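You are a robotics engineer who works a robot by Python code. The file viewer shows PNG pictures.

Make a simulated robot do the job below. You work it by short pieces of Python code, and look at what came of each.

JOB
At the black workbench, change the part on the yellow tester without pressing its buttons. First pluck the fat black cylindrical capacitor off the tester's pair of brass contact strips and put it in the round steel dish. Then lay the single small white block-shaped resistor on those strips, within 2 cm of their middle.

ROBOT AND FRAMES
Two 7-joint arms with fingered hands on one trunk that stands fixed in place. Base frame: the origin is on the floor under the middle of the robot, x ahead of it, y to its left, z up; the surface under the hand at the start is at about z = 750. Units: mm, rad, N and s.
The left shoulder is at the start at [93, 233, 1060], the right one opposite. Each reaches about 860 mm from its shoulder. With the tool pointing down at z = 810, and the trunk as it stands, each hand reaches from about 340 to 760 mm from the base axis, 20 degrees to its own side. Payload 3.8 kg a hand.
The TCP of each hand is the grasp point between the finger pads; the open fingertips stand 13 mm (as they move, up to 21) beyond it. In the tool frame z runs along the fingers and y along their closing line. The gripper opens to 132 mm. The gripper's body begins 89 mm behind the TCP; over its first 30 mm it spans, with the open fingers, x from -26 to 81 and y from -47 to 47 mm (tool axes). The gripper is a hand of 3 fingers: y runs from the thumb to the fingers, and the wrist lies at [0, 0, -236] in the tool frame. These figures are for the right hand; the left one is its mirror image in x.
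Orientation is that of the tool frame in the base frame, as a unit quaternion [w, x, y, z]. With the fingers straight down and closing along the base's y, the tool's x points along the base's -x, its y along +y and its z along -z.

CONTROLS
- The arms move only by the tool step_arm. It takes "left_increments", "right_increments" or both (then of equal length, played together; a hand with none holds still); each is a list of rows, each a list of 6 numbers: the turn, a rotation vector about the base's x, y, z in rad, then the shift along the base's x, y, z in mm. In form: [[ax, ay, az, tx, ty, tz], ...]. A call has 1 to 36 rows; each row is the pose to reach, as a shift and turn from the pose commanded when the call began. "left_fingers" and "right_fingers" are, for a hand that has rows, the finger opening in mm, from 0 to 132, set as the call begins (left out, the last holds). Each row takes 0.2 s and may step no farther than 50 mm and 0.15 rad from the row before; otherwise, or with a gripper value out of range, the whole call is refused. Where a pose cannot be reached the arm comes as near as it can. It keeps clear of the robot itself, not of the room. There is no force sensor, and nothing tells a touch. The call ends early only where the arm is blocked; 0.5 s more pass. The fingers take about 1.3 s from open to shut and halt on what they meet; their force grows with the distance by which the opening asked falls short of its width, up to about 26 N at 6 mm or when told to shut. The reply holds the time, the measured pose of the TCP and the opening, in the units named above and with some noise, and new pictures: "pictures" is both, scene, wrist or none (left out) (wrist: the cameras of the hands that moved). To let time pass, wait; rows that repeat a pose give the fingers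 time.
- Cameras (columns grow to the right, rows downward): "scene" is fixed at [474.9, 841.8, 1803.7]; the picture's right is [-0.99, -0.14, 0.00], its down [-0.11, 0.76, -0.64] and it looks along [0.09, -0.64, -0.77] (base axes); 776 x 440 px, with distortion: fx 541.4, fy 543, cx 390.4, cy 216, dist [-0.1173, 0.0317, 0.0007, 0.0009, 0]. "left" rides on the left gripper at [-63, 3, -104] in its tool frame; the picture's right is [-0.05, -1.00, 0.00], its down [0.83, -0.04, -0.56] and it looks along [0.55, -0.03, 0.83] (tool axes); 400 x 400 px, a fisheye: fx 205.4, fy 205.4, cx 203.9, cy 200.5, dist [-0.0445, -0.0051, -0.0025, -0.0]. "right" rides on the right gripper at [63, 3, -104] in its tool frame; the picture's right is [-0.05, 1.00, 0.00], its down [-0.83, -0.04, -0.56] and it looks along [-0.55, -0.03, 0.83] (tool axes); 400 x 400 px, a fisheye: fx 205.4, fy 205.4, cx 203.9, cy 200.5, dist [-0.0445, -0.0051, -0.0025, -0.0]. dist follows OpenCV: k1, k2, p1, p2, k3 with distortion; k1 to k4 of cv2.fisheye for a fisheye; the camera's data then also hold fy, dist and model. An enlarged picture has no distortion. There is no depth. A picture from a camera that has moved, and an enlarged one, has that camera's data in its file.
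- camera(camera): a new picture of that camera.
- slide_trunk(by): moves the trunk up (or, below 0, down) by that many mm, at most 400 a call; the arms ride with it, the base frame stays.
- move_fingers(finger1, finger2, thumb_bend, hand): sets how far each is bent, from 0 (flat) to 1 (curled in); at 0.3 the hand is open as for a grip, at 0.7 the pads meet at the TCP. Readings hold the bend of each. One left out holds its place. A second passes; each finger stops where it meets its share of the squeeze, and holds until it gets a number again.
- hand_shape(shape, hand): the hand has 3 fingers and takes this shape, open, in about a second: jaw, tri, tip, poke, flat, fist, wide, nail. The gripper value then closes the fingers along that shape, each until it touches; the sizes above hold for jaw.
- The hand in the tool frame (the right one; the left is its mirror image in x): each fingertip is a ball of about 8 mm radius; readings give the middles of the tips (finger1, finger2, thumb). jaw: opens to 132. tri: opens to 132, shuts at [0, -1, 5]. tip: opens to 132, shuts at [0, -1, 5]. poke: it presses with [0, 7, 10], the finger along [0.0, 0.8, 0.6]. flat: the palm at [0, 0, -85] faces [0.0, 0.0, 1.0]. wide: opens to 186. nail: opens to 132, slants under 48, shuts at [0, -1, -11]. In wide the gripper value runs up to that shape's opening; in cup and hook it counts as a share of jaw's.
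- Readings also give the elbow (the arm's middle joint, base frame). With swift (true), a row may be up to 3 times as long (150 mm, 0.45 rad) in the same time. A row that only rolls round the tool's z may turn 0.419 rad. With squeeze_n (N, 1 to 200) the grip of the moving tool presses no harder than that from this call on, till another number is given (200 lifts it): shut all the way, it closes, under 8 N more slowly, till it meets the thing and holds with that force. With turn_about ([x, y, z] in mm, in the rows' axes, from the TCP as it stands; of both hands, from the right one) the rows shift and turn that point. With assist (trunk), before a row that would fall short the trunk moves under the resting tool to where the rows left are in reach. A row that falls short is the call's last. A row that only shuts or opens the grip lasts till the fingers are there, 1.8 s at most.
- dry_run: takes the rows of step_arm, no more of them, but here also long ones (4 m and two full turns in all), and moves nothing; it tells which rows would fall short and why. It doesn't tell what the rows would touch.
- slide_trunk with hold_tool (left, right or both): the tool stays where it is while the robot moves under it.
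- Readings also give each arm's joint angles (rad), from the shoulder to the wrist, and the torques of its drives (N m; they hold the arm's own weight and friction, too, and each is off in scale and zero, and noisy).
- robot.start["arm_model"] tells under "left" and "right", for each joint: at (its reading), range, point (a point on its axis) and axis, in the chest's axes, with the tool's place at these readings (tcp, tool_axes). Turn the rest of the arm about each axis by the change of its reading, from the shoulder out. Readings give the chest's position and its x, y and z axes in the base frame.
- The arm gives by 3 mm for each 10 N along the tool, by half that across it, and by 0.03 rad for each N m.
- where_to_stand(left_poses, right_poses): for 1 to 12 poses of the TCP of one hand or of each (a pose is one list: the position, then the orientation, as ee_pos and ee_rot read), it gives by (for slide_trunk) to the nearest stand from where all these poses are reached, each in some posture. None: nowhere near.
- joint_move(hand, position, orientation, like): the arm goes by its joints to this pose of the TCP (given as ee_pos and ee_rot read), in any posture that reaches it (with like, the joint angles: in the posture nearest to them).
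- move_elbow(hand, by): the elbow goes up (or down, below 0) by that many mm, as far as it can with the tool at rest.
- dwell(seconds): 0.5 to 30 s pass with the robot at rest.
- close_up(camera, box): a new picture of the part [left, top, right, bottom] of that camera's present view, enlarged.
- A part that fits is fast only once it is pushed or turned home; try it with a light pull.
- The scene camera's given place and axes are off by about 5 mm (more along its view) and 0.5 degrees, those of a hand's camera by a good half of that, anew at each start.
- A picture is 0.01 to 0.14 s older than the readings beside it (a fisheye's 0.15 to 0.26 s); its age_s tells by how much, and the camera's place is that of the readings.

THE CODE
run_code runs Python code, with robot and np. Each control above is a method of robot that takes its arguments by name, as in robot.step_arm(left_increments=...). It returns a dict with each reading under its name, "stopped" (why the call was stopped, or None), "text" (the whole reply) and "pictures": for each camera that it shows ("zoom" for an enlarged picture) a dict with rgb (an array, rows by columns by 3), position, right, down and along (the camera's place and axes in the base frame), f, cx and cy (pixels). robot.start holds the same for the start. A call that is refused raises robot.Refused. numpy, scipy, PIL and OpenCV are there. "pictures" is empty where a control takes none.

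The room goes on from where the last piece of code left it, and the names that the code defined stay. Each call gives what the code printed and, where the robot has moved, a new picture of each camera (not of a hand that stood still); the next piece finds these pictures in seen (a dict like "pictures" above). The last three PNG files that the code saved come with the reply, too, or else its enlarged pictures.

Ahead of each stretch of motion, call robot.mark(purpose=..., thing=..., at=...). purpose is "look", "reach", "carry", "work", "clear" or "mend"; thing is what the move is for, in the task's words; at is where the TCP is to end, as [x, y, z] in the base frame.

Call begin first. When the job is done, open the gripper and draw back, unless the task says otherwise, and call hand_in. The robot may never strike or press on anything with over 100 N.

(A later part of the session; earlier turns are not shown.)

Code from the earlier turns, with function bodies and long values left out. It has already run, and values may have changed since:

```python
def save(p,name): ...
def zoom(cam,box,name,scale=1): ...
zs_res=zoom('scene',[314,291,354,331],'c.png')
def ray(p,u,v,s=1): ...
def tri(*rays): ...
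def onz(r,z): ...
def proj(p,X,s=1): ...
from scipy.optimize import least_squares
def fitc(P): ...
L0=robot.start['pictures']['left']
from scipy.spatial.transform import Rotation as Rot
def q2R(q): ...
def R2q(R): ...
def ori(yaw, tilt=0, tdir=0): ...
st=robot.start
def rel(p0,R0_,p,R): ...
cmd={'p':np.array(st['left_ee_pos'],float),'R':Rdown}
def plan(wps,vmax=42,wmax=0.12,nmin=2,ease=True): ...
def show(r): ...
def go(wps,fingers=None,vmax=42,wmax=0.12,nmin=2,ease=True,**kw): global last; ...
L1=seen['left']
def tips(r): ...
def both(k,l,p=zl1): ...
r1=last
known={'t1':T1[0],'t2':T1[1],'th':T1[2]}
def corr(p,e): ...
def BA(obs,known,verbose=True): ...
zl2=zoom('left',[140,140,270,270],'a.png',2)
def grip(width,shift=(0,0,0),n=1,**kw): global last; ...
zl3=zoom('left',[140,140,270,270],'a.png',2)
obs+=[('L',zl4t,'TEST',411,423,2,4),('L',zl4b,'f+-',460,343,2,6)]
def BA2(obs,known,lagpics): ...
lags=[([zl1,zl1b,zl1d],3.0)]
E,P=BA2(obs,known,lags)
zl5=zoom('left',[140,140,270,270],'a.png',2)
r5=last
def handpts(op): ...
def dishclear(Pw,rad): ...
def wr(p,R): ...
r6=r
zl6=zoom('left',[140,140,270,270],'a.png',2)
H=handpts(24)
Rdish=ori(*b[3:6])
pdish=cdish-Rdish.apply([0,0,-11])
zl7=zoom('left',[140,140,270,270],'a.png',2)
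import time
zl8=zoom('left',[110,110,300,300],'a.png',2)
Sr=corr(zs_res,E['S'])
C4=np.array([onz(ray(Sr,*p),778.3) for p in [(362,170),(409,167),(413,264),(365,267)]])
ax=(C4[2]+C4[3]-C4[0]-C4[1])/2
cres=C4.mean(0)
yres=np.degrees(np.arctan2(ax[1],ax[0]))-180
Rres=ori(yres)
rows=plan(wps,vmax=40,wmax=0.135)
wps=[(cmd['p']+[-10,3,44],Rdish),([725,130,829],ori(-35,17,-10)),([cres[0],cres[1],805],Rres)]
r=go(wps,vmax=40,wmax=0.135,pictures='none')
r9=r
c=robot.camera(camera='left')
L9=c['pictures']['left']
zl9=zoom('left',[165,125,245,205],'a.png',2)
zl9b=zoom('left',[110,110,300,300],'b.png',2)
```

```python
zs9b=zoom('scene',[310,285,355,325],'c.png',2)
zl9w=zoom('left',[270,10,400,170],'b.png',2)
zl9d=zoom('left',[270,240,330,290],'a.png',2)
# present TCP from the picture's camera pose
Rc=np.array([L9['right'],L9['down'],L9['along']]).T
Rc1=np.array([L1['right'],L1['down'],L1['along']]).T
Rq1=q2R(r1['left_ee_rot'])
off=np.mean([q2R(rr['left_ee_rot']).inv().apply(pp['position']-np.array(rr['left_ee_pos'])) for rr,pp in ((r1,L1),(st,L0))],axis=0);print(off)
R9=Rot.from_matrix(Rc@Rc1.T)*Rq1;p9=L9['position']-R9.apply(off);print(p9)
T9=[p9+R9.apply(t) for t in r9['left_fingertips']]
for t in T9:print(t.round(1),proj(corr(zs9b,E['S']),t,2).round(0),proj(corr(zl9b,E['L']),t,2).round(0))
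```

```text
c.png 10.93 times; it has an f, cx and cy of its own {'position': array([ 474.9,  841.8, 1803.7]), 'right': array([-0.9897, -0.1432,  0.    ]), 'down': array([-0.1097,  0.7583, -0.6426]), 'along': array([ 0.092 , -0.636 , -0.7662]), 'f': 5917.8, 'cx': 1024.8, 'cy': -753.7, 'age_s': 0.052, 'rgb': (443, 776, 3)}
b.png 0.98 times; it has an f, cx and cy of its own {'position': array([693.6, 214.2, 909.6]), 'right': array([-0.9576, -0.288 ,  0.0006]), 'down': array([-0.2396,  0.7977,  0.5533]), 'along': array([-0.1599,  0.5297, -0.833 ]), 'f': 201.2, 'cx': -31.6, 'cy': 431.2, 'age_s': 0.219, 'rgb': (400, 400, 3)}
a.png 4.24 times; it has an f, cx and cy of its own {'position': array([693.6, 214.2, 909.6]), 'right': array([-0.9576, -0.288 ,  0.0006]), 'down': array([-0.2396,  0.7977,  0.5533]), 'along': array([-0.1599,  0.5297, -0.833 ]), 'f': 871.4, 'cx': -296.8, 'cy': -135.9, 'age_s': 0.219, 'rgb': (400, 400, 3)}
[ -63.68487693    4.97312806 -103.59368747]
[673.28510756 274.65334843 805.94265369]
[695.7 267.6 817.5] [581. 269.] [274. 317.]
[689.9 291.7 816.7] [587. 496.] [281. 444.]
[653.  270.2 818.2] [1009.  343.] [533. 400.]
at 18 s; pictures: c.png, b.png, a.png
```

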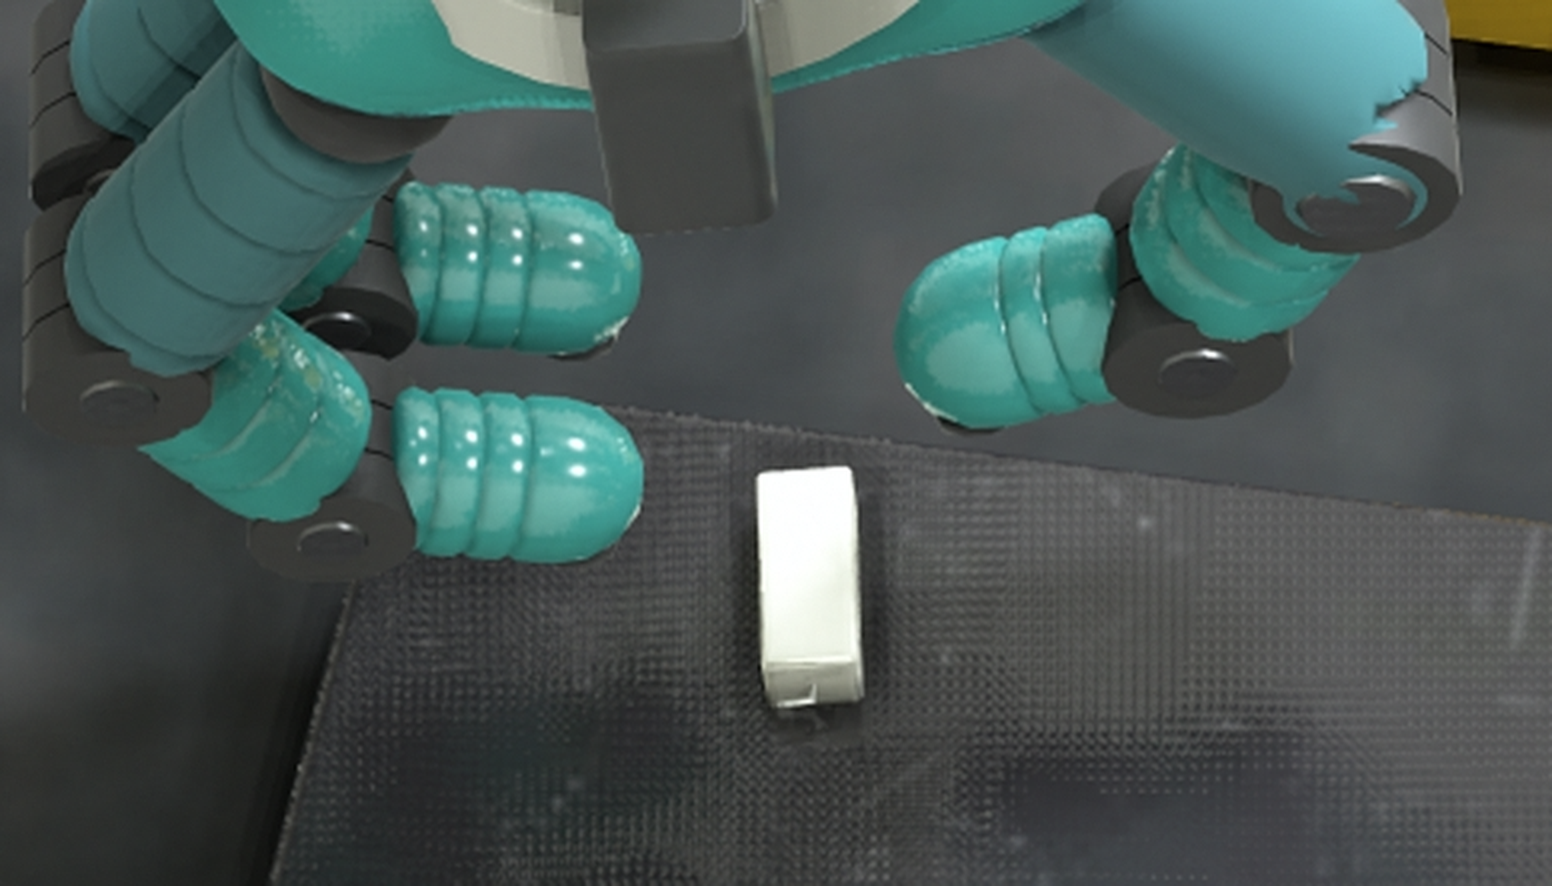

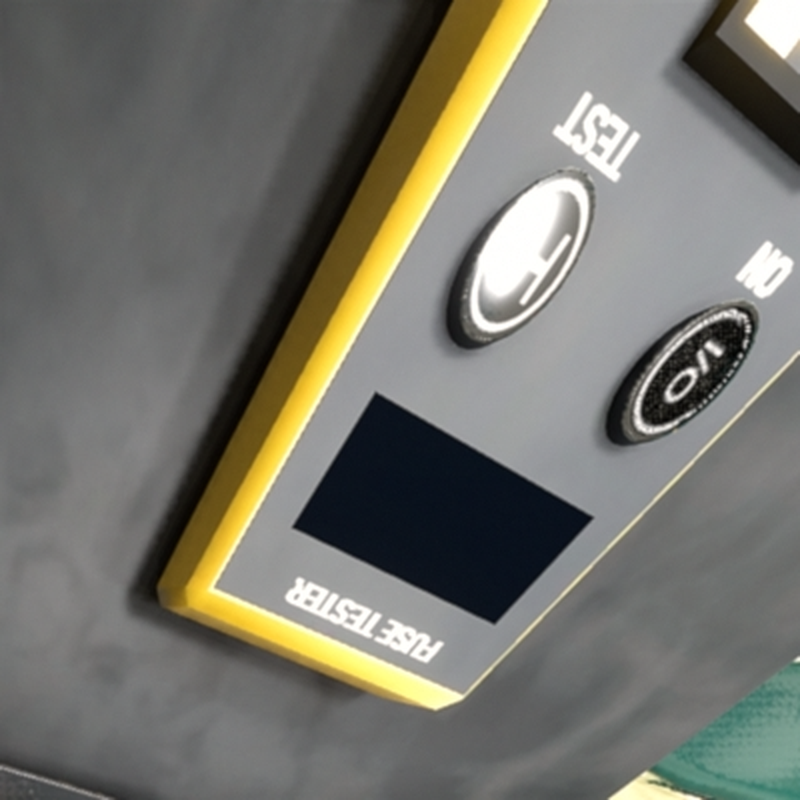

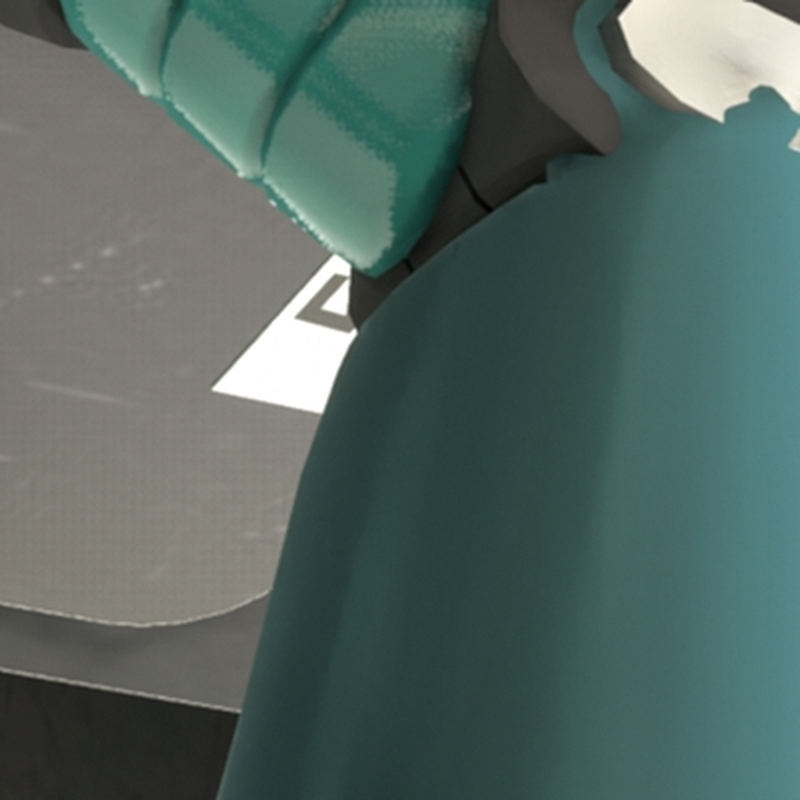

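```python
for nm,pos,q,pp in [('L0',[312.2,201.1,1093.5],st['left_ee_rot'],L0),('L1',r1['left_ee_pos'],r1['left_ee_rot'],L1),('L2',[614.0,80.3,778.5],[-0.021,-0.408,0.911,0.048],zl2),('L3',[614.0,80.4,778.4],[-0.02,-0.408,0.911,0.048],zl3),('L5',r5['left_ee_pos'],r5['left_ee_rot'],zl5),('L6',r6['left_ee_pos'],r6['left_ee_rot'],zl6),('L7',[780.5,34.7,768.9],[0.254,0.094,0.962,-0.042],zl7),('L8',[780.4,34.7,769.1],[0.254,0.094,0.962,-0.042],zl8),('L9',r9['left_ee_pos'],r9['left_ee_rot'],L9)]:
    R=q2R(q);o=R.inv().apply(pp['position']-np.array(pos));print(nm,o.round(1),(pp['position']-np.array(pos)-R.apply([-63,3,-104])).round(1),R.inv().apply(pp['along']).round(3),R.inv().apply(pp['right']).round(3))
obs2=list(obs)
for k,(l,s_,s2) in {'r+-':((359,377),(362,170),(756,472)),'r--':((487,382),(409,167),(851,466)),'r-+':((463,643),(413,264),(861,655)),'r++':((344,638),(365,267),(763,663))}.items():
    obs2+=[('L',zl9,k,*l,2,4),('S',zs_res,k,*s_,1,1.5),('S',zs9b,k,*s2,2,3)]
for k,(l,s_) in {'dot1':((561,549),(457,262)),'dot2':((300,579),(349,289)),'dot3':((318,229),(345,158)),'dot4':((210,225),(305,160)),'scr':((477,688),(428,326))}.items():
    obs2+=[('L',zl9,k,*l,2,5),('S',zs_res,k,*s_,1,2)]
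for k,l in {'D++':(293,527),'D+-':(377,393),'D--':(594,518),'D-+':(495,624),'G++':(214,588),'f++':(714,33)}.items(): obs2.append(('L',zl9w,k,*l,2,3))
obs2.append(('L',zl9d,'d++',212,390,2,5))
for k,(l,s_) in {'F1':((277,320),(561,273)),'F2':((281,442),(562,480)),'TH':((541,399),(980,342))}.items():
    obs2+=[('L',zl9b,k,*l,2,2.5),('S',zs9b,k,*s_,2,4)]
lags2=lags+[([zl9,zl9b,zl9w,zl9d],1.5)]
E2,P2=BA2(obs2,known,lags2)
print([t.round(1) for t in tips(r9)])
```

```text
L0 [ -63.6    5.1 -103.8] [ 0.6  2.1 -0.2] [ 0.554 -0.028  0.832] [-0.053 -0.999  0.001]
L1 [ -63.8    4.9 -103.3] [-0.9  1.8 -0.7] [ 0.554 -0.026  0.832] [-0.053 -0.999  0.003]
L2 [ -63.2    2.6 -105.2] [ 0.5 -0.2  1.2] [ 0.556 -0.029  0.831] [-0.052 -0.999  0.   ]
L3 [ -63.3    2.6 -105.2] [ 0.6 -0.1  1.2] [ 0.557 -0.028  0.83 ] [-0.052 -0.999  0.001]
L5 [ -62.     3.5 -103.4] [-1.1 -0.4 -0.5] [ 0.555 -0.027  0.831] [-0.051 -0.999  0.002]
L6 [ -63.2    3.5 -104. ] [0.2 0.5 0.1] [ 0.553 -0.028  0.832] [-0.054 -0.999  0.003]
L7 [ -63.9    3.2 -105.3] [0.2 0.2 1.6] [ 0.553 -0.032  0.832] [-0.054 -0.999 -0.002]
L8 [ -63.9    3.2 -105.3] [0.2 0.2 1.6] [ 0.553 -0.031  0.833] [-0.054 -0.999 -0.002]
L9 [ -63.2    3.1 -105.1] [ 0.2 -0.1  1.1] [ 0.555 -0.029  0.831] [-0.051 -0.999 -0.   ]
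rms 0.58 lags [array([-2. ,  0.1,  2.7]), array([ 3.1, -1.8, -1.2])]
L [-0.6  0.2 -1.4] [0.09 0.38 0.04]
R [2.3 0.3 3.2] [-0.09 -0.15  0.29]
S [ 3.1  0.2 -6. ] [-0.11  0.16  0.17]
D++ [616.8 172.7 781.6] [0.4 0.4 0.8]
D+- [617.1 149.3 782.2] [0.4 0.4 0.8]
D-+ [547.3 172.6 781.3] [0.5 0.5 0.8]
D-- [547.5 149.2 781.9] [0.5 0.5 0.8]
F1 [698.5 266.8 815. ] [0.5 0.6 1. ]
F2 [693.2 289.5 815.5] [0.5 0.6 1. ]
G++ [627.1 188.7 781.7] [0.5 0.5 0.8]
G-+ [537.2 188.7 780.9] [0.6 0.6 0.8]
G-- [537.5  68.8 781. ] [0.6 0.9 1.1]
ON [558.3 129.  784.6] [0.4 0.5 0.8]
TEST [606.2 128.9 784.9] [0.4 0.4 0.7]
TH [655.6 268.8 815.9] [0.5 0.6 0.9]
corner [626.6  69.  782.4] [0.4 0.5 0.9]
d++ [538.4 369.2 768.7] [0.7 0.7 0.9]
d+- [538.2 308.9 768.5] [0.7 0.7 1.1]
d-+ [513.7 368.8 768.6] [0.7 0.8 1.1]
d-- [513.9 308.6 768.9] [0.7 0.7 1.1]
dot1 [661.5 277.4 768.2] [0.6 0.6 1. ]
dot2 [681.5 286.4 768.3] [0.6 0.6 1. ]
dot3 [688.3 257.4 768.5] [0.5 0.6 1.1]
dot4 [696.  259.3 769. ] [0.5 0.6 1.1]
f++ [601.  104.9 785.1] [0.4 0.5 0.8]
f+- [601.   76.8 785.1] [0.4 0.5 0.7]
f-+ [563.  104.4 785. ] [0.4 0.5 0.8]
f-- [562.8  76.  784.4] [0.4 0.5 0.8]
lead1 [603.   60.9 787.7] [0.4 0.5 0.8]
lead2 [597.5  66.1 787.7] [0.4 0.5 0.8]
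r++ [677.6 285.7 777.2] [0.5 0.6 0.9]
r+- [682.8 264.4 776.9] [0.5 0.5 0.9]
r-+ [668.3 283.5 777. ] [0.5 0.6 0.9]
r-- [673.6 262.2 776.6] [0.5 0.5 0.9]
scr [664.2 292.2 768.3] [0.6 0.6 1. ]
text2 [620.5  86.7 798.2] [0.4 0.5 0.8]
textV [609.8  74.6 797.8] [0.4 0.5 0.8]
[array([697.9, 267.5, 815.9]), array([692. , 291.6, 815.2]), array([655.2, 270.1, 816.5])]
at 18 s; pictures: none, as the robot has not moved
```

```python
pres=np.array([675.5,274.1,767.0])
robot.mark(purpose='reach',thing='small white block-shaped resistor',at=pres.tolist())
r=go([(pres,Rres)],vmax=9,pictures='both');r10=r
for t in tips(r):print(t.round(1))
print(r['left_joint torques'])
zl10=zoom('left',[160,160,250,250],'a.png',2)
zs10=zoom('scene',[310,290,355,330],'c.png',2)
```

```text
6 rows
{'t': 19.9, 'stopped': None, 'left_ee_pos': [675.0, 275.0, 765.6], 'left_ee_rot': [0.0, 0.617, 0.787, -0.002], 'left_gripper_width': 24.2, 'left_bend': [0.68, 0.68, 0.51], 'left_fingertips': [[-12.2, 20.1, -11.6], [12.6, 20.1, -10.9], [0.5, -20.8, -12.2]], 'left_joint angles': [1.909, 0.92, -1.424, 0.899, -1.459, 1.431, -2.506], 'left_elbow': [390.5, 361.0, 1040.7], 'chest position': [48.4, 0.7, 1045.0]}
err [-0.5  0.9 -1.4] [-0.18  0.14  0.09]
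[697.5 268.  777.2]
[691.5 292.1 776.4]
[654.7 270.6 777.9]
[16.86, 6.25, 6.38, -0.74, -0.05, 0.12, 0.03]
a.png 4.27 times; it has an f, cx and cy of its own {'position': array([693. , 215.4, 870.4]), 'right': array([-0.9583, -0.2857,  0.0044]), 'down': array([-0.2352,  0.7974,  0.5557]), 'along': array([-0.1623,  0.5315, -0.8314]), 'f': 876.4, 'cx': 194.8, 'cy': 179.2, 'age_s': 0.217, 'rgb': (400, 400, 3)}
c.png 10.91 times; it has an f, cx and cy of its own {'position': array([ 474.9,  841.8, 1803.7]), 'right': array([-0.9897, -0.1432,  0.    ]), 'down': array([-0.1097,  0.7583, -0.6426]), 'along': array([ 0.092 , -0.636 , -0.7662]), 'f': 5905.1, 'cx': 1023.5, 'cy': -806.6, 'age_s': 0.049, 'rgb': (443, 776, 3)}
at 20 s; pictures: scene, left, a.png, c.png
```

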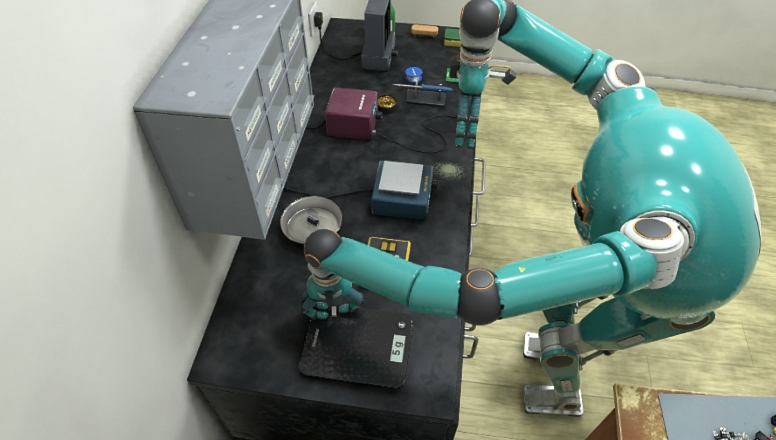

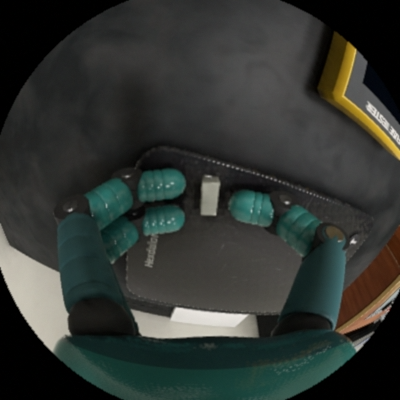

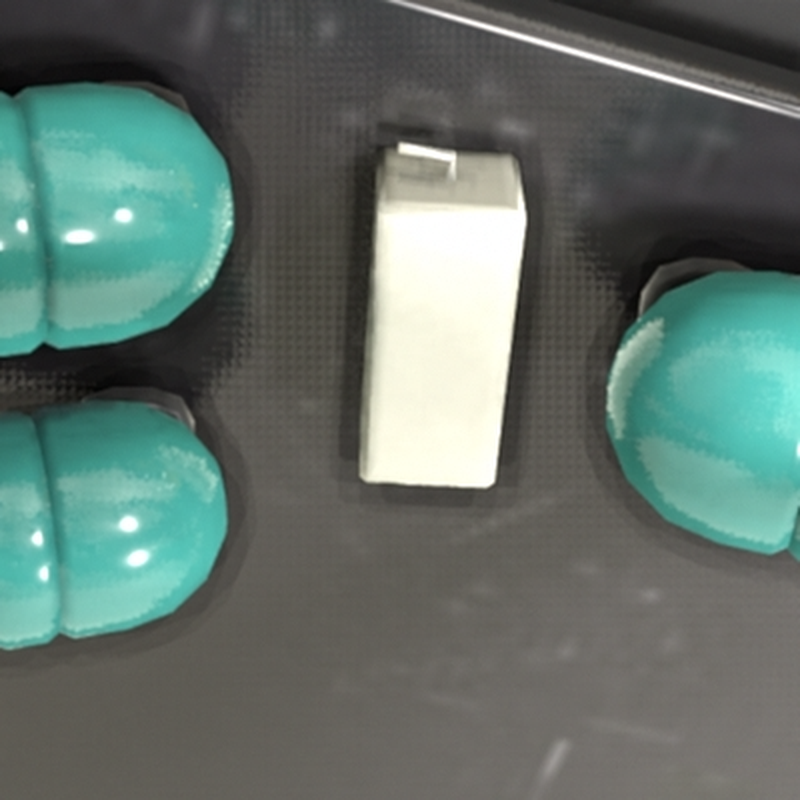

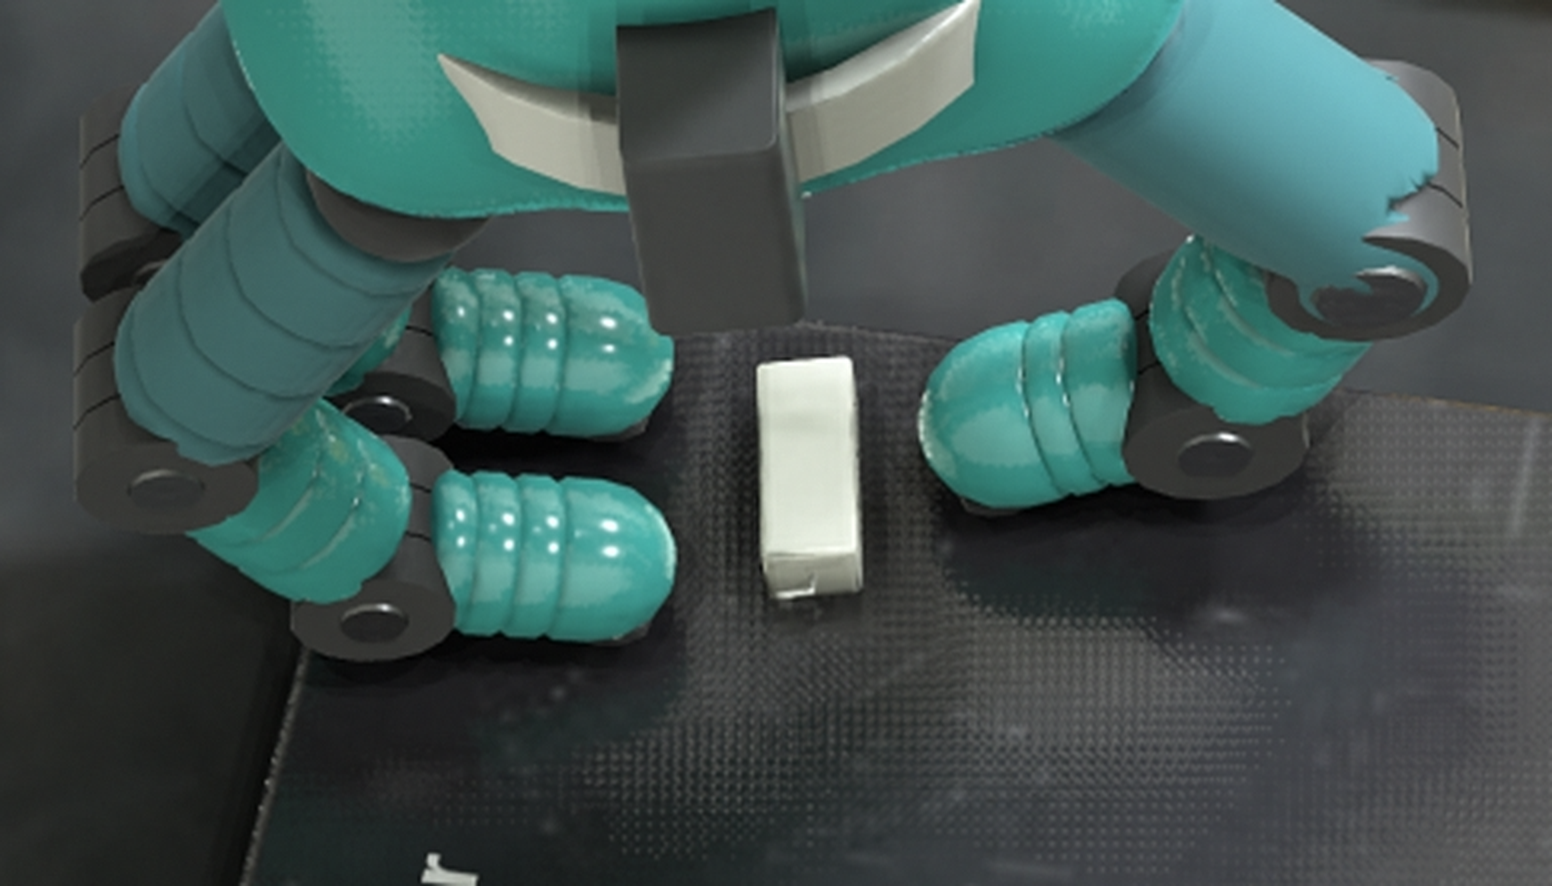

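```python
zl11=zoom('left',[160,160,250,250],'a.png',2)
zs11=zoom('scene',[310,290,355,330],'c.png',2)
zs11b=zoom('scene',[375,320,420,370],'b.png',1)
print(np.abs(zl11['rgb'].astype(int)-zl10['rgb']).mean())
```

```text
a.png 4.27 times; it has an f, cx and cy of its own {'position': array([693. , 215.4, 870.4]), 'right': array([-0.9583, -0.2857,  0.0044]), 'down': array([-0.2352,  0.7974,  0.5557]), 'along': array([-0.1623,  0.5315, -0.8314]), 'f': 876.4, 'cx': 194.8, 'cy': 179.2, 'age_s': 0.217, 'rgb': (400, 400, 3)}
c.png 10.91 times; it has an f, cx and cy of its own {'position': array([ 474.9,  841.8, 1803.7]), 'right': array([-0.9897, -0.1432,  0.    ]), 'down': array([-0.1097,  0.7583, -0.6426]), 'along': array([ 0.092 , -0.636 , -0.7662]), 'f': 5905.1, 'cx': 1023.5, 'cy': -806.6, 'age_s': 0.049, 'rgb': (443, 776, 3)}
b.png 8.70 times; it has an f, cx and cy of its own {'position': array([ 474.9,  841.8, 1803.7]), 'right': array([-0.9897, -0.1432,  0.    ]), 'down': array([-0.1097,  0.7583, -0.6426]), 'along': array([ 0.092 , -0.636 , -0.7662]), 'f': 4711.8, 'cx': 325.6, 'cy': -905.7, 'age_s': 0.049, 'rgb': (443, 776, 3)}
0.991325
at 20 s; pictures: a.png, c.png, b.png
```

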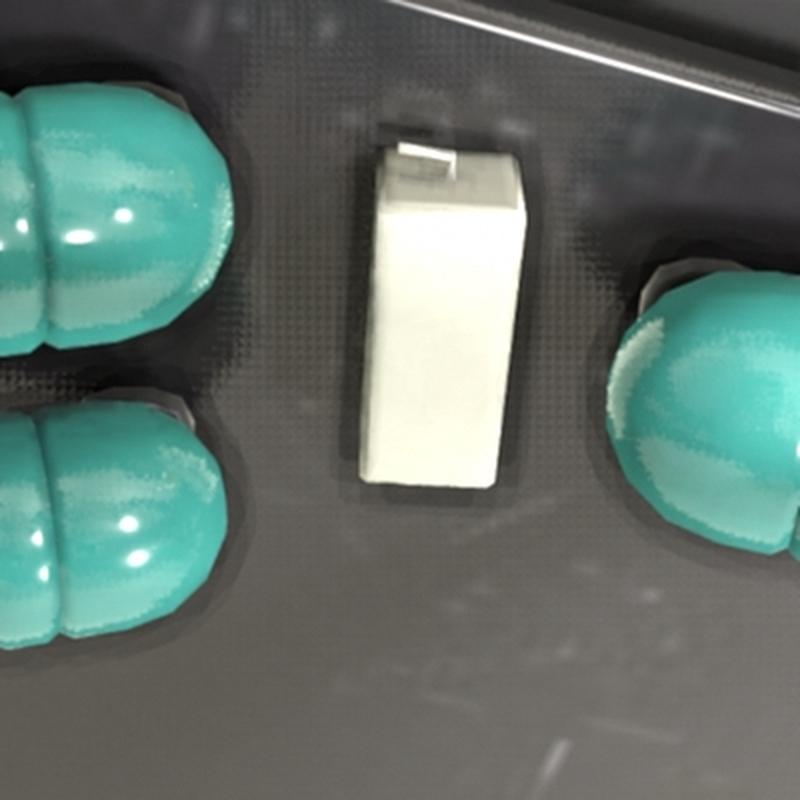

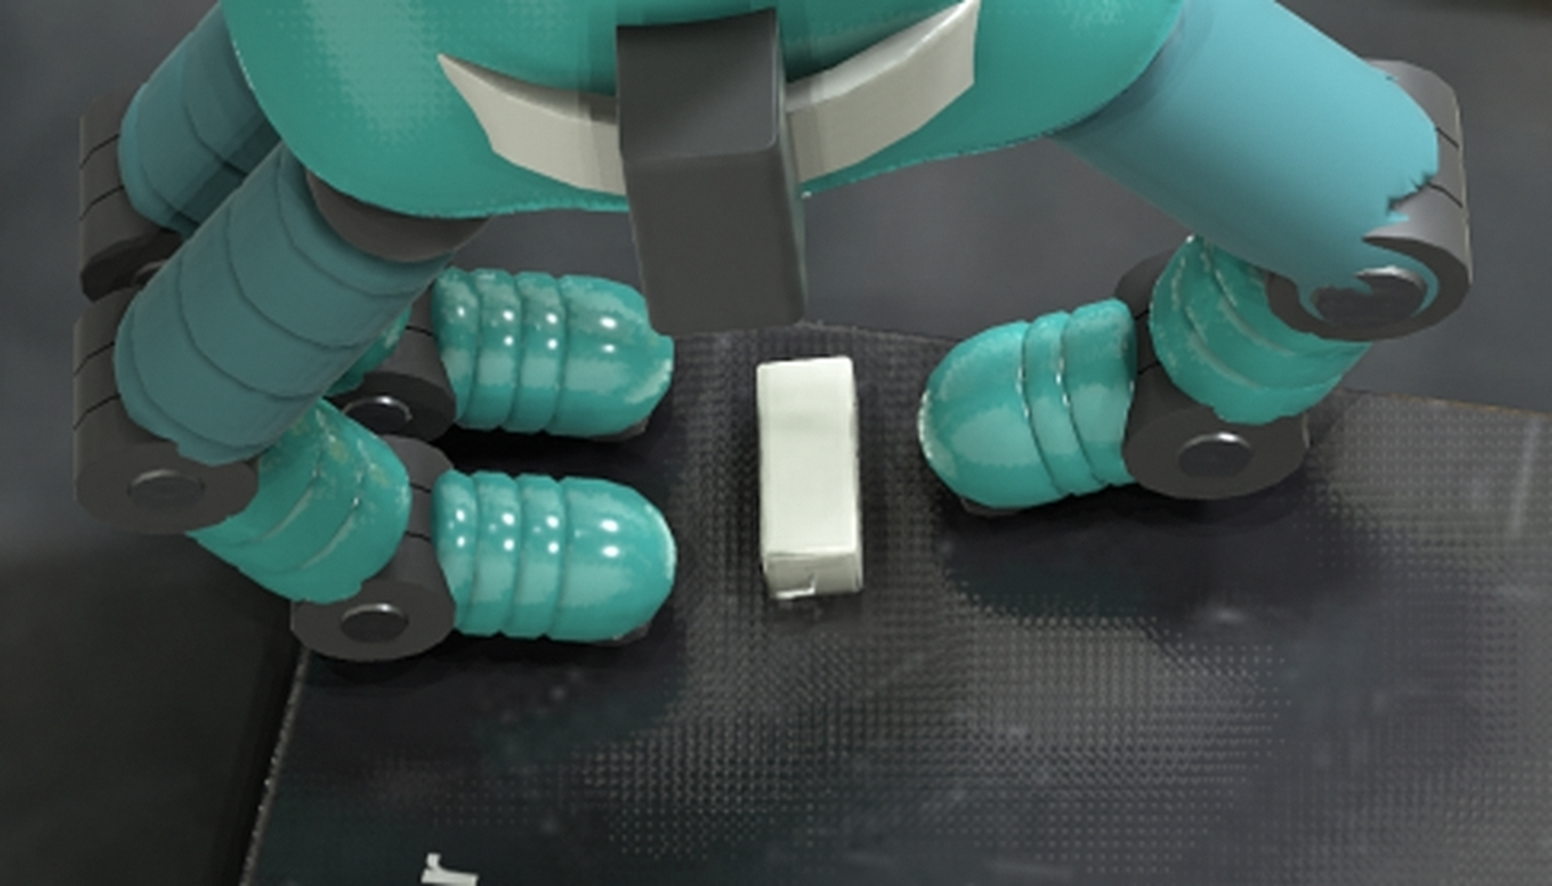

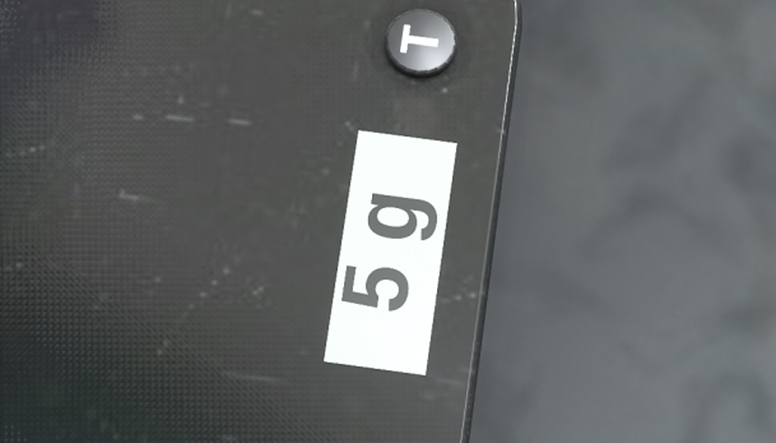

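```python
q0=corr(zl10,E2['L'])
feat={'r+-':(378,208),'r--':(526,210),'r-+':(497,487),'r++':(361,483),'dot2':(308,405),'dot3':(327,25)}
def f(d):
    q=dict(q0);q['position']=q0['position']+d
    return np.concatenate([proj(q,P2[k],2)-uv for k,uv in feat.items()])
s=least_squares(f,np.zeros(3));print(s.x.round(1),s.fun.round(0))
q9=corr(zl9,E2['L']);lag9=np.array([3.1,-1.8,-1.2])
B9=np.array([q9['right'],q9['down'],q9['along']]);B10=np.array([q0['right'],q0['down'],q0['along']])
Sq=corr(zs10,E2['S'])
for k,uv in (('F1',(593,357)),('F2',(595,561)),('TH',(1004,422))):
    c_=B9@(P2[k]-(q9['position']+lag9));X=q0['position']+s.x+B10.T@c_
    o,d=ray(Sq,*uv,2);t=(X[1]-o[1])/d[1]
    print(k,'at left picture time',X.round(1),' scene at same y',(o+t*d).round(1))
print([ (k,proj(Sq,P2[k],2).round(0)) for k in ('r+-','r--','r-+','r++')])
print(onz(ray(Sq,768,599,2),768.4),onz(ray(Sq,862,591,2),768.4))
```

```text
[ 4.5 -1.2  2.2] [-1. -3. -0. -1.  0.  1.  0.  1.  1. -1. -1.  3.]
F1 at left picture time [699.1 268.8 779.3]  scene at same y [698.  268.8 781.8]
F2 at left picture time [693.8 291.5 779.8]  scene at same y [692.7 291.5 782.4]
TH at left picture time [656.1 270.9 780.4]  scene at same y [655.9 270.9 782.7]
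[('r+-', array([756., 362.])), ('r--', array([851., 356.])), ('r-+', array([859., 548.])), ('r++', array([762., 555.]))]
[677.8 285.7 768.4] [668.7 283.6 768.4]
at 20 s; pictures: none, as the robot has not moved
```

```python
S9=corr(zs9b,E2['S'])
for t9,t10,a,b in zip(tips(r9),tips(r10),[(561,273),(562,480),(980,342)],[(593,357),(595,561),(1004,422)]):
    print((np.array(a)-proj(S9,t9,2)).round(0),(np.array(b)-proj(Sq,t10,2)).round(0),'per mm z',(proj(Sq,t10+[0,0,1],2)-proj(Sq,t10,2)).round(1),'per mm y',(proj(Sq,t10+[0,1,0],2)-proj(Sq,t10,2)).round(1))
for k,a,b in (('r+-',(756,472),(757,365)),('r--',(851,466),(851,357))):
    print((np.array(a)-proj(S9,P2[k],2)).round(0),(np.array(b)-proj(Sq,P2[k],2)).round(0))
print(zs9b['position'],zs10['position'])
```

```text
[-2. -2.] [-11. -17.] per mm z [-0.9 -5.1] per mm y [-2.2  8.7]
[ -7. -22.] [-16. -37.] per mm z [-0.9 -5.1] per mm y [-2.2  8.9]
[-10.  -6.] [-16. -24.] per mm z [-0.7 -5.1] per mm y [-2.   8.8]
[-0. -0.] [1. 3.]
[-0. -0.] [-0.  1.]
[ 474.9  841.8 1803.7] [ 474.9  841.8 1803.7]
at 20 s; pictures: none, as the robot has not moved
```

```python
r=go([(cmd['p']+[0,0,-2.5],Rres)],fingers=19,vmax=1.6,nmin=2,pictures='both');r11=r
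for t in tips(r):print(t.round(1))
print(r['left_joint torques'])
zl12=zoom('left',[160,160,250,250],'a.png',2)
zs12=zoom('scene',[310,290,355,330],'c.png',2)
zs12b=zoom('scene',[375,320,420,370],'b.png',1)
```

```text
2 rows
{'t': 20.8, 'stopped': None, 'left_ee_pos': [675.4, 275.1, 765.5], 'left_ee_rot': [0.001, 0.616, 0.788, -0.001], 'left_gripper_width': 20.8, 'left_bend': [0.7, 0.7, 0.54], 'left_fingertips': [[-11.8, 18.3, -11.2], [12.4, 17.4, -12.0], [-0.2, -18.4, -12.3]], 'left_joint angles': [1.906, 0.915, -1.424, 0.892, -1.461, 1.428, -2.508], 'left_elbow': [392.9, 363.3, 1040.2], 'chest position': [48.2, 0.7, 1045.1]}
err [-0.1  1.   1. ] [-0.16 -0.02  0.25]
[696.  268.1 776.7]
[689.3 291.4 777.5]
[657.6 270.5 777.8]
[16.19, 4.94, 6.08, -0.69, 0.04, 0.12, 0.0]
a.png 4.27 times; it has an f, cx and cy of its own {'position': array([694.4, 215.5, 868.9]), 'right': array([-0.9571, -0.29  , -0.0005]), 'down': array([-0.2416,  0.7966,  0.5541]), 'along': array([-0.1603,  0.5303, -0.8325]), 'f': 876.4, 'cx': 194.8, 'cy': 179.2, 'age_s': 0.198, 'rgb': (400, 400, 3)}
c.png 10.91 times; it has an f, cx and cy of its own {'position': array([ 474.9,  841.8, 1803.7]), 'right': array([-0.9897, -0.1432,  0.    ]), 'down': array([-0.1097,  0.7583, -0.6426]), 'along': array([ 0.092 , -0.636 , -0.7662]), 'f': 5905.1, 'cx': 1023.5, 'cy': -806.6, 'age_s': 0.031, 'rgb': (443, 776, 3)}
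b.png 8.70 times; it has an f, cx and cy of its own {'position': array([ 474.9,  841.8, 1803.7]), 'right': array([-0.9897, -0.1432,  0.    ]), 'down': array([-0.1097,  0.7583, -0.6426]), 'along': array([ 0.092 , -0.636 , -0.7662]), 'f': 4711.8, 'cx': 325.6, 'cy': -905.7, 'age_s': 0.031, 'rgb': (443, 776, 3)}
at 21 s; pictures: scene, left, a.png, c.png, b.png
```

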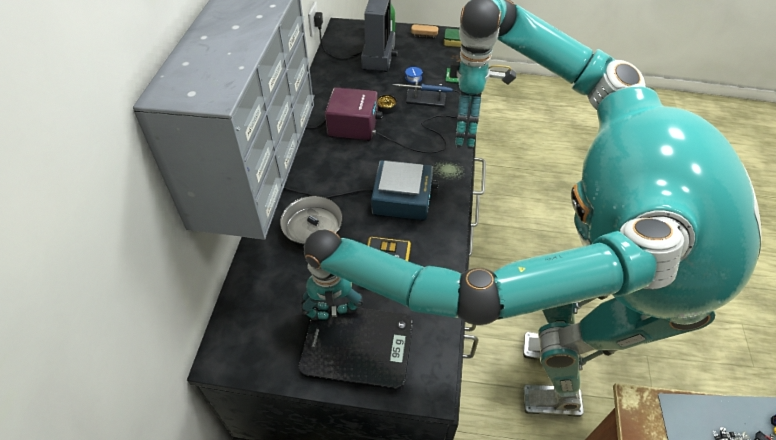

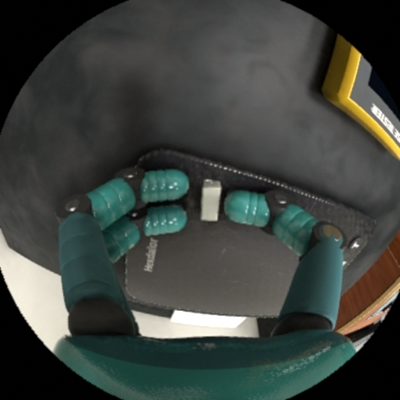

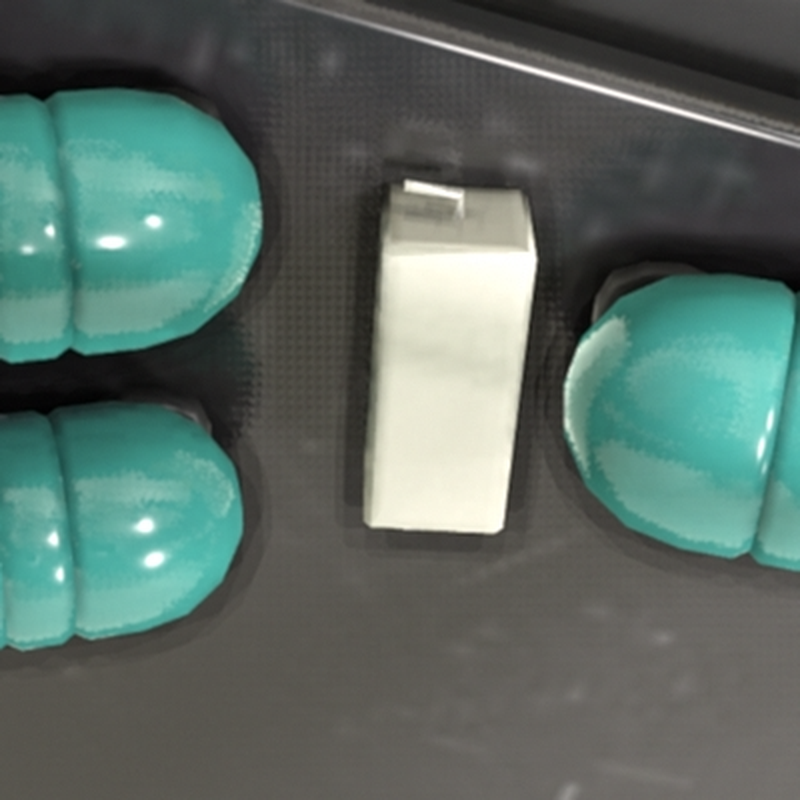

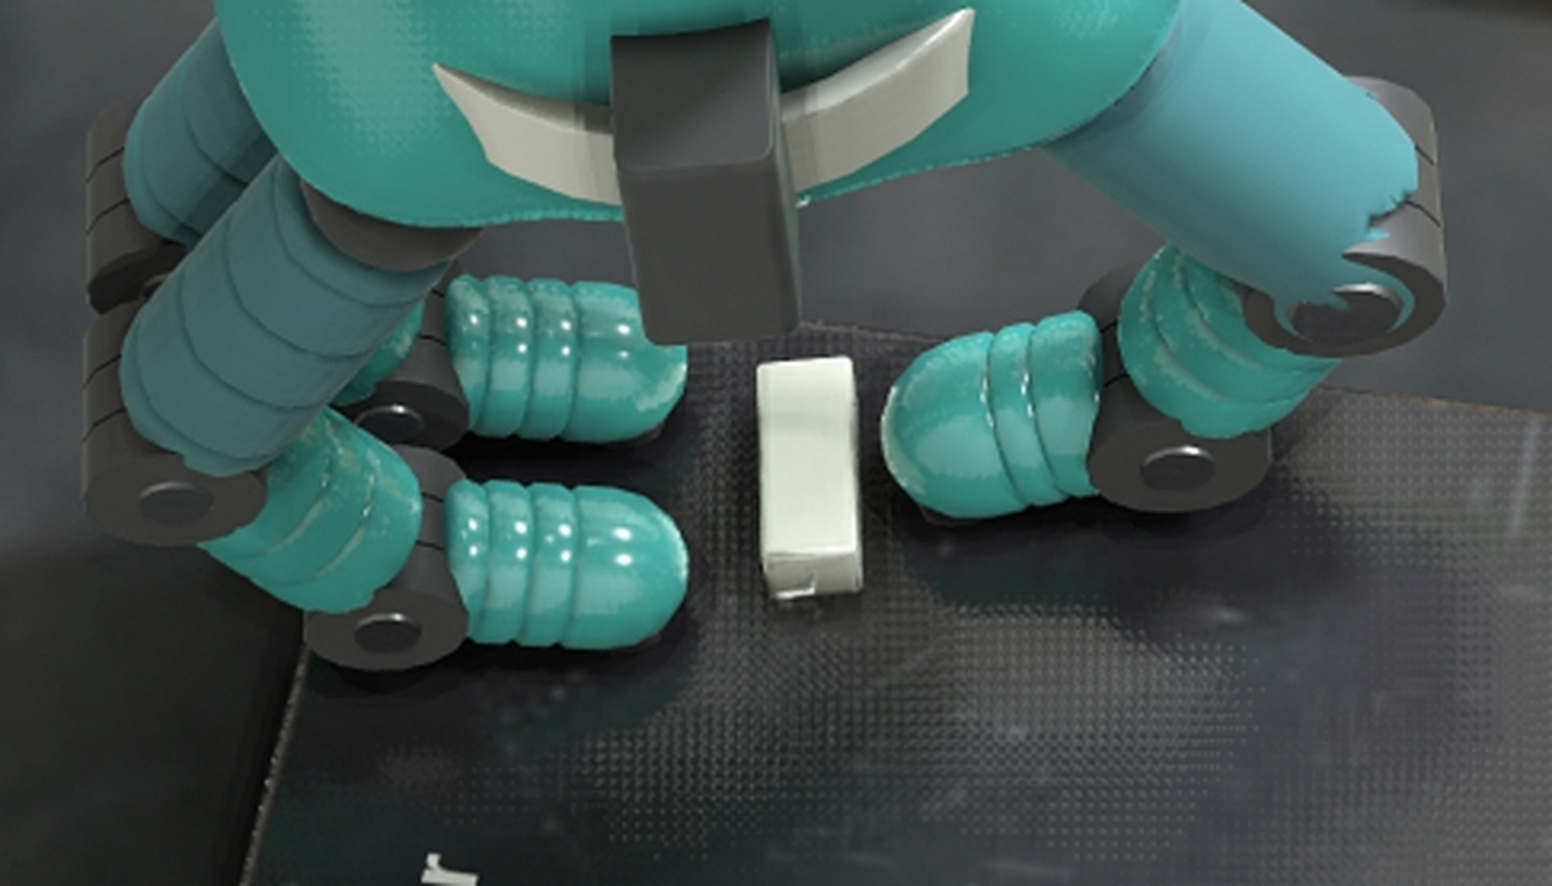

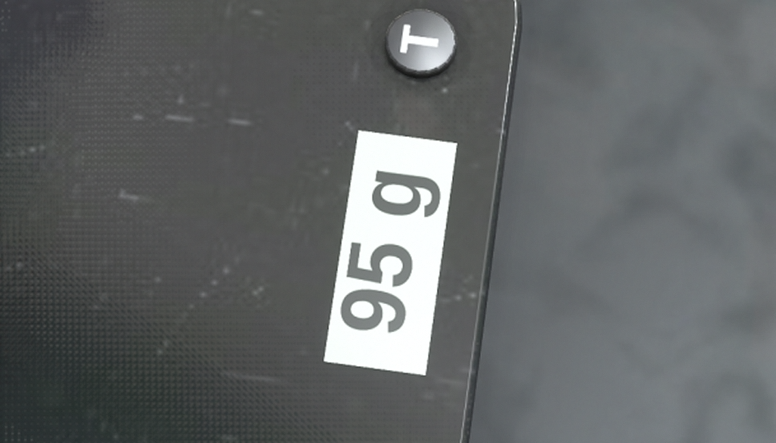

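```python
r=grip(0,squeeze_n=5,pictures='both');r12=r
zl13=zoom('left',[160,160,250,250],'a.png',2)
zs13=zoom('scene',[310,290,355,330],'c.png',2)
```

```text
{'t': 21.8, 'stopped': None, 'left_ee_pos': [675.3, 274.6, 765.3], 'left_ee_rot': [0.001, 0.616, 0.788, -0.001], 'left_gripper_width': 7.5, 'left_bend': [0.73, 0.73, 0.89], 'left_fingertips': [[-11.5, 11.3, -11.2], [12.2, 11.3, -11.0], [0.3, -13.4, -13.2]], 'left_joint angles': [1.906, 0.915, -1.424, 0.892, -1.461, 1.428, -2.508], 'left_elbow': [392.9, 363.3, 1040.2], 'chest position': [48.3, 0.7, 1045.0]}
[689.  266.2 776.5]
[683.3 289.2 776.3]
[662.2 271.7 778.5]
a.png 4.27 times; it has an f, cx and cy of its own {'position': array([694.3, 215.1, 868.8]), 'right': array([-0.9572, -0.2894, -0.0001]), 'down': array([-0.241 ,  0.7968,  0.5541]), 'along': array([-0.1603,  0.5303, -0.8325]), 'f': 876.4, 'cx': 194.8, 'cy': 179.2, 'age_s': 0.213, 'rgb': (400, 400, 3)}
c.png 10.91 times; it has an f, cx and cy of its own {'position': array([ 474.9,  841.8, 1803.7]), 'right': array([-0.9897, -0.1432,  0.    ]), 'down': array([-0.1097,  0.7583, -0.6426]), 'along': array([ 0.092 , -0.636 , -0.7662]), 'f': 5905.1, 'cx': 1023.5, 'cy': -806.6, 'age_s': 0.045, 'rgb': (443, 776, 3)}
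at 22 s; pictures: scene, left, a.png, c.png
```

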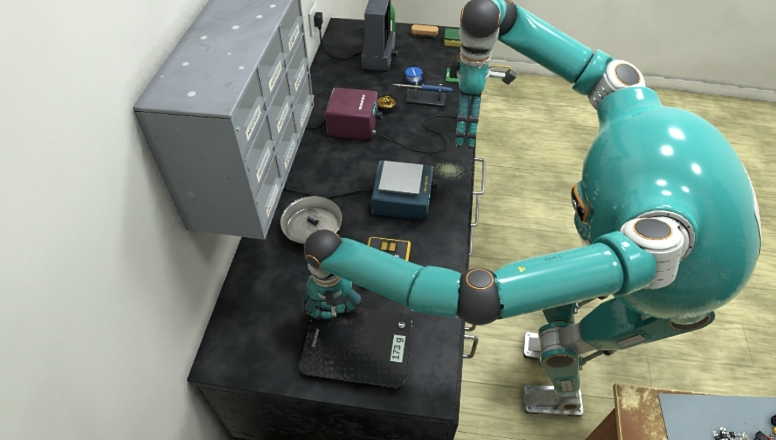

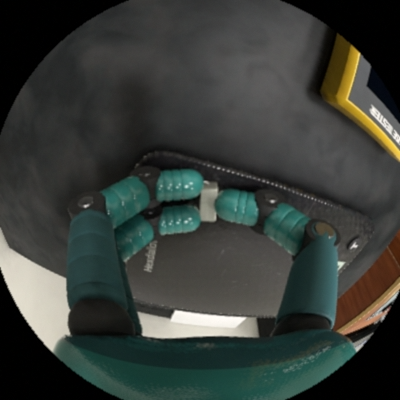

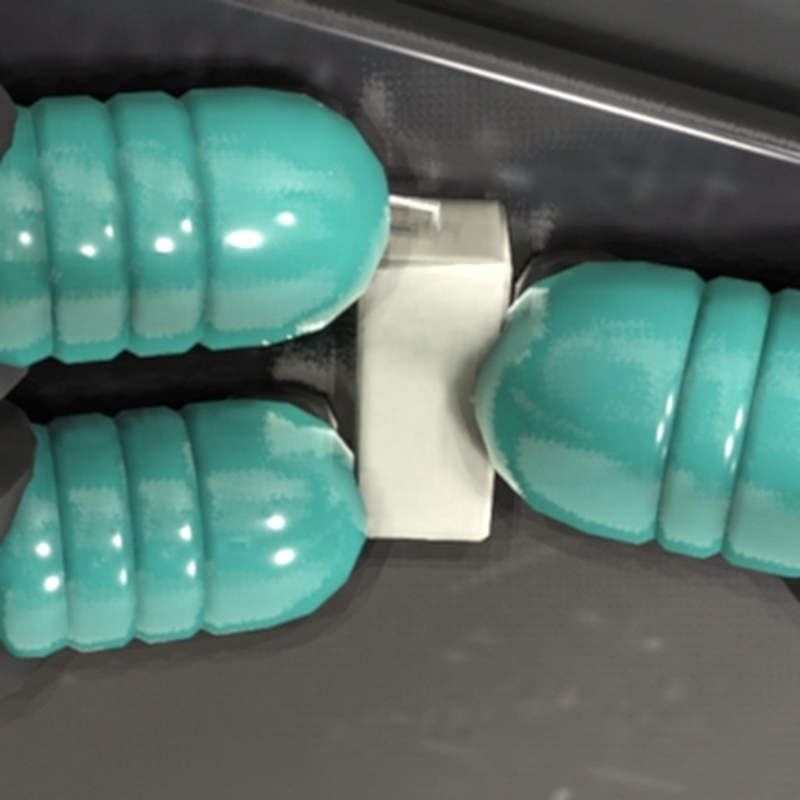

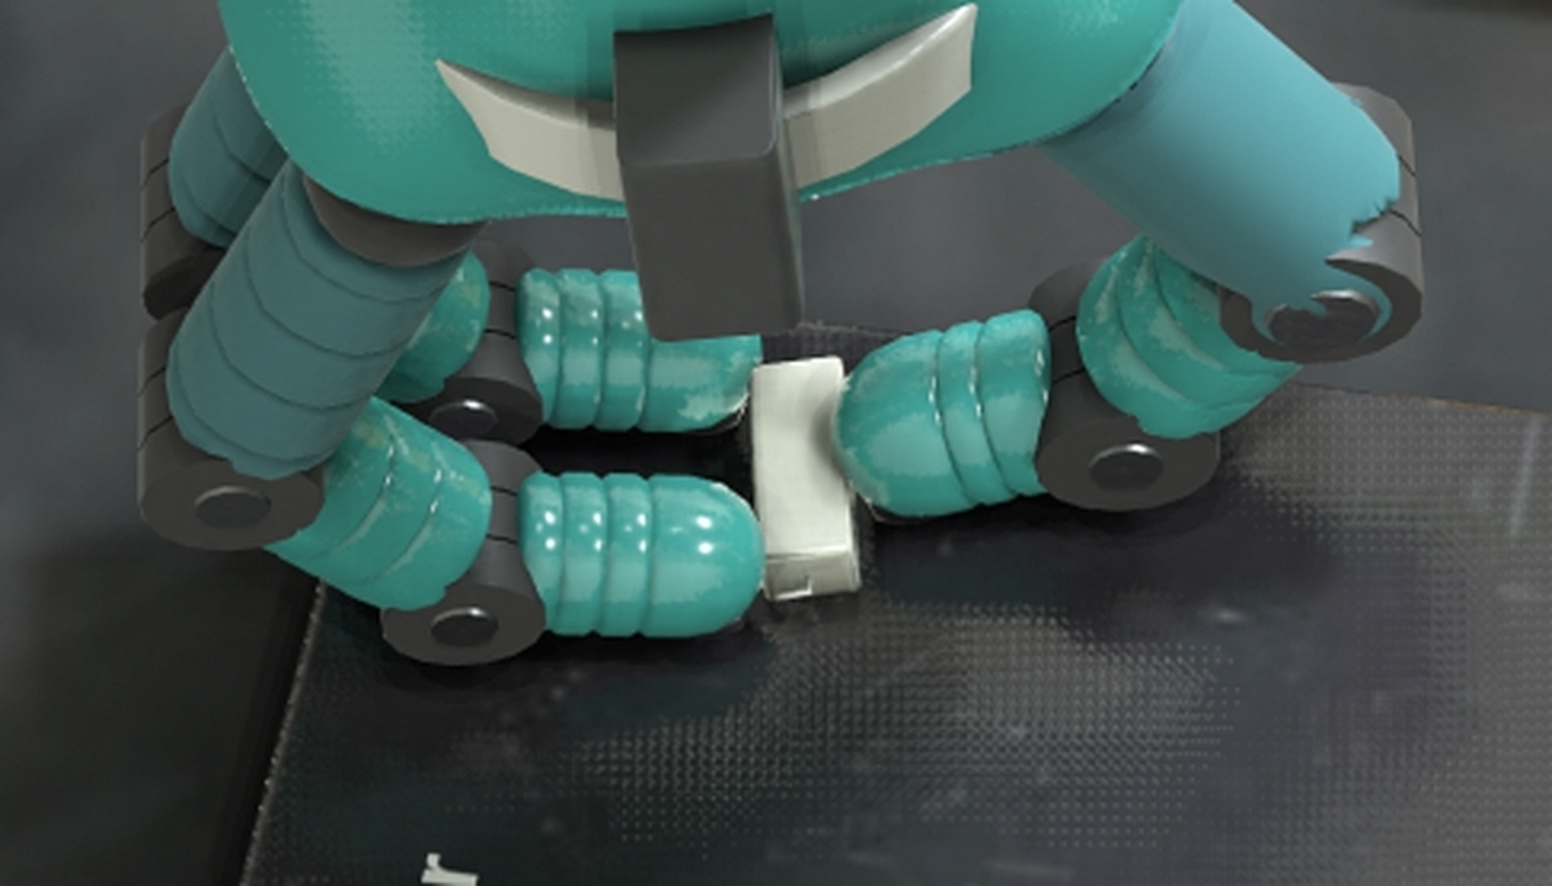

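```python
robot.mark(purpose='carry',thing='small white block-shaped resistor to the brass contact strips',at=[582,90.5,782])
r=go([(cmd['p']+[0,0,22],Rres)],vmax=8,pictures='both');r13=r
zl14=zoom('left',[160,160,250,250],'a.png',2)
zs14=zoom('scene',[310,285,355,325],'c.png',2)
```

```text
4 rows
{'t': 23.0, 'stopped': None, 'left_ee_pos': [675.2, 275.2, 786.8], 'left_ee_rot': [0.001, 0.616, 0.788, -0.001], 'left_gripper_width': 6.7, 'left_bend': [0.73, 0.73, 0.58], 'left_fingertips': [[-11.5, 11.3, -11.2], [12.2, 11.3, -11.0], [-0.4, -12.8, -12.7]], 'left_joint angles': [1.936, 0.934, -1.417, 0.909, -1.456, 1.463, -2.503], 'left_elbow': [388.9, 365.1, 1051.3], 'chest position': [48.3, 0.7, 1045.0]}
err [-0.3  1.1  0.3] [-0.16 -0.02  0.25]
a.png 4.27 times; it has an f, cx and cy of its own {'position': array([694.5, 215.5, 889.9]), 'right': array([-0.9574, -0.2889,  0.0028]), 'down': array([-0.2391,  0.7978,  0.5535]), 'along': array([-0.1621,  0.5292, -0.8328]), 'f': 876.4, 'cx': 194.8, 'cy': 179.2, 'age_s': 0.211, 'rgb': (400, 400, 3)}
c.png 10.93 times; it has an f, cx and cy of its own {'position': array([ 474.9,  841.8, 1803.7]), 'right': array([-0.9897, -0.1432,  0.    ]), 'down': array([-0.1097,  0.7583, -0.6426]), 'along': array([ 0.092 , -0.636 , -0.7662]), 'f': 5917.8, 'cx': 1024.8, 'cy': -753.7, 'age_s': 0.043, 'rgb': (443, 776, 3)}
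at 23 s; pictures: scene, left, a.png, c.png
```

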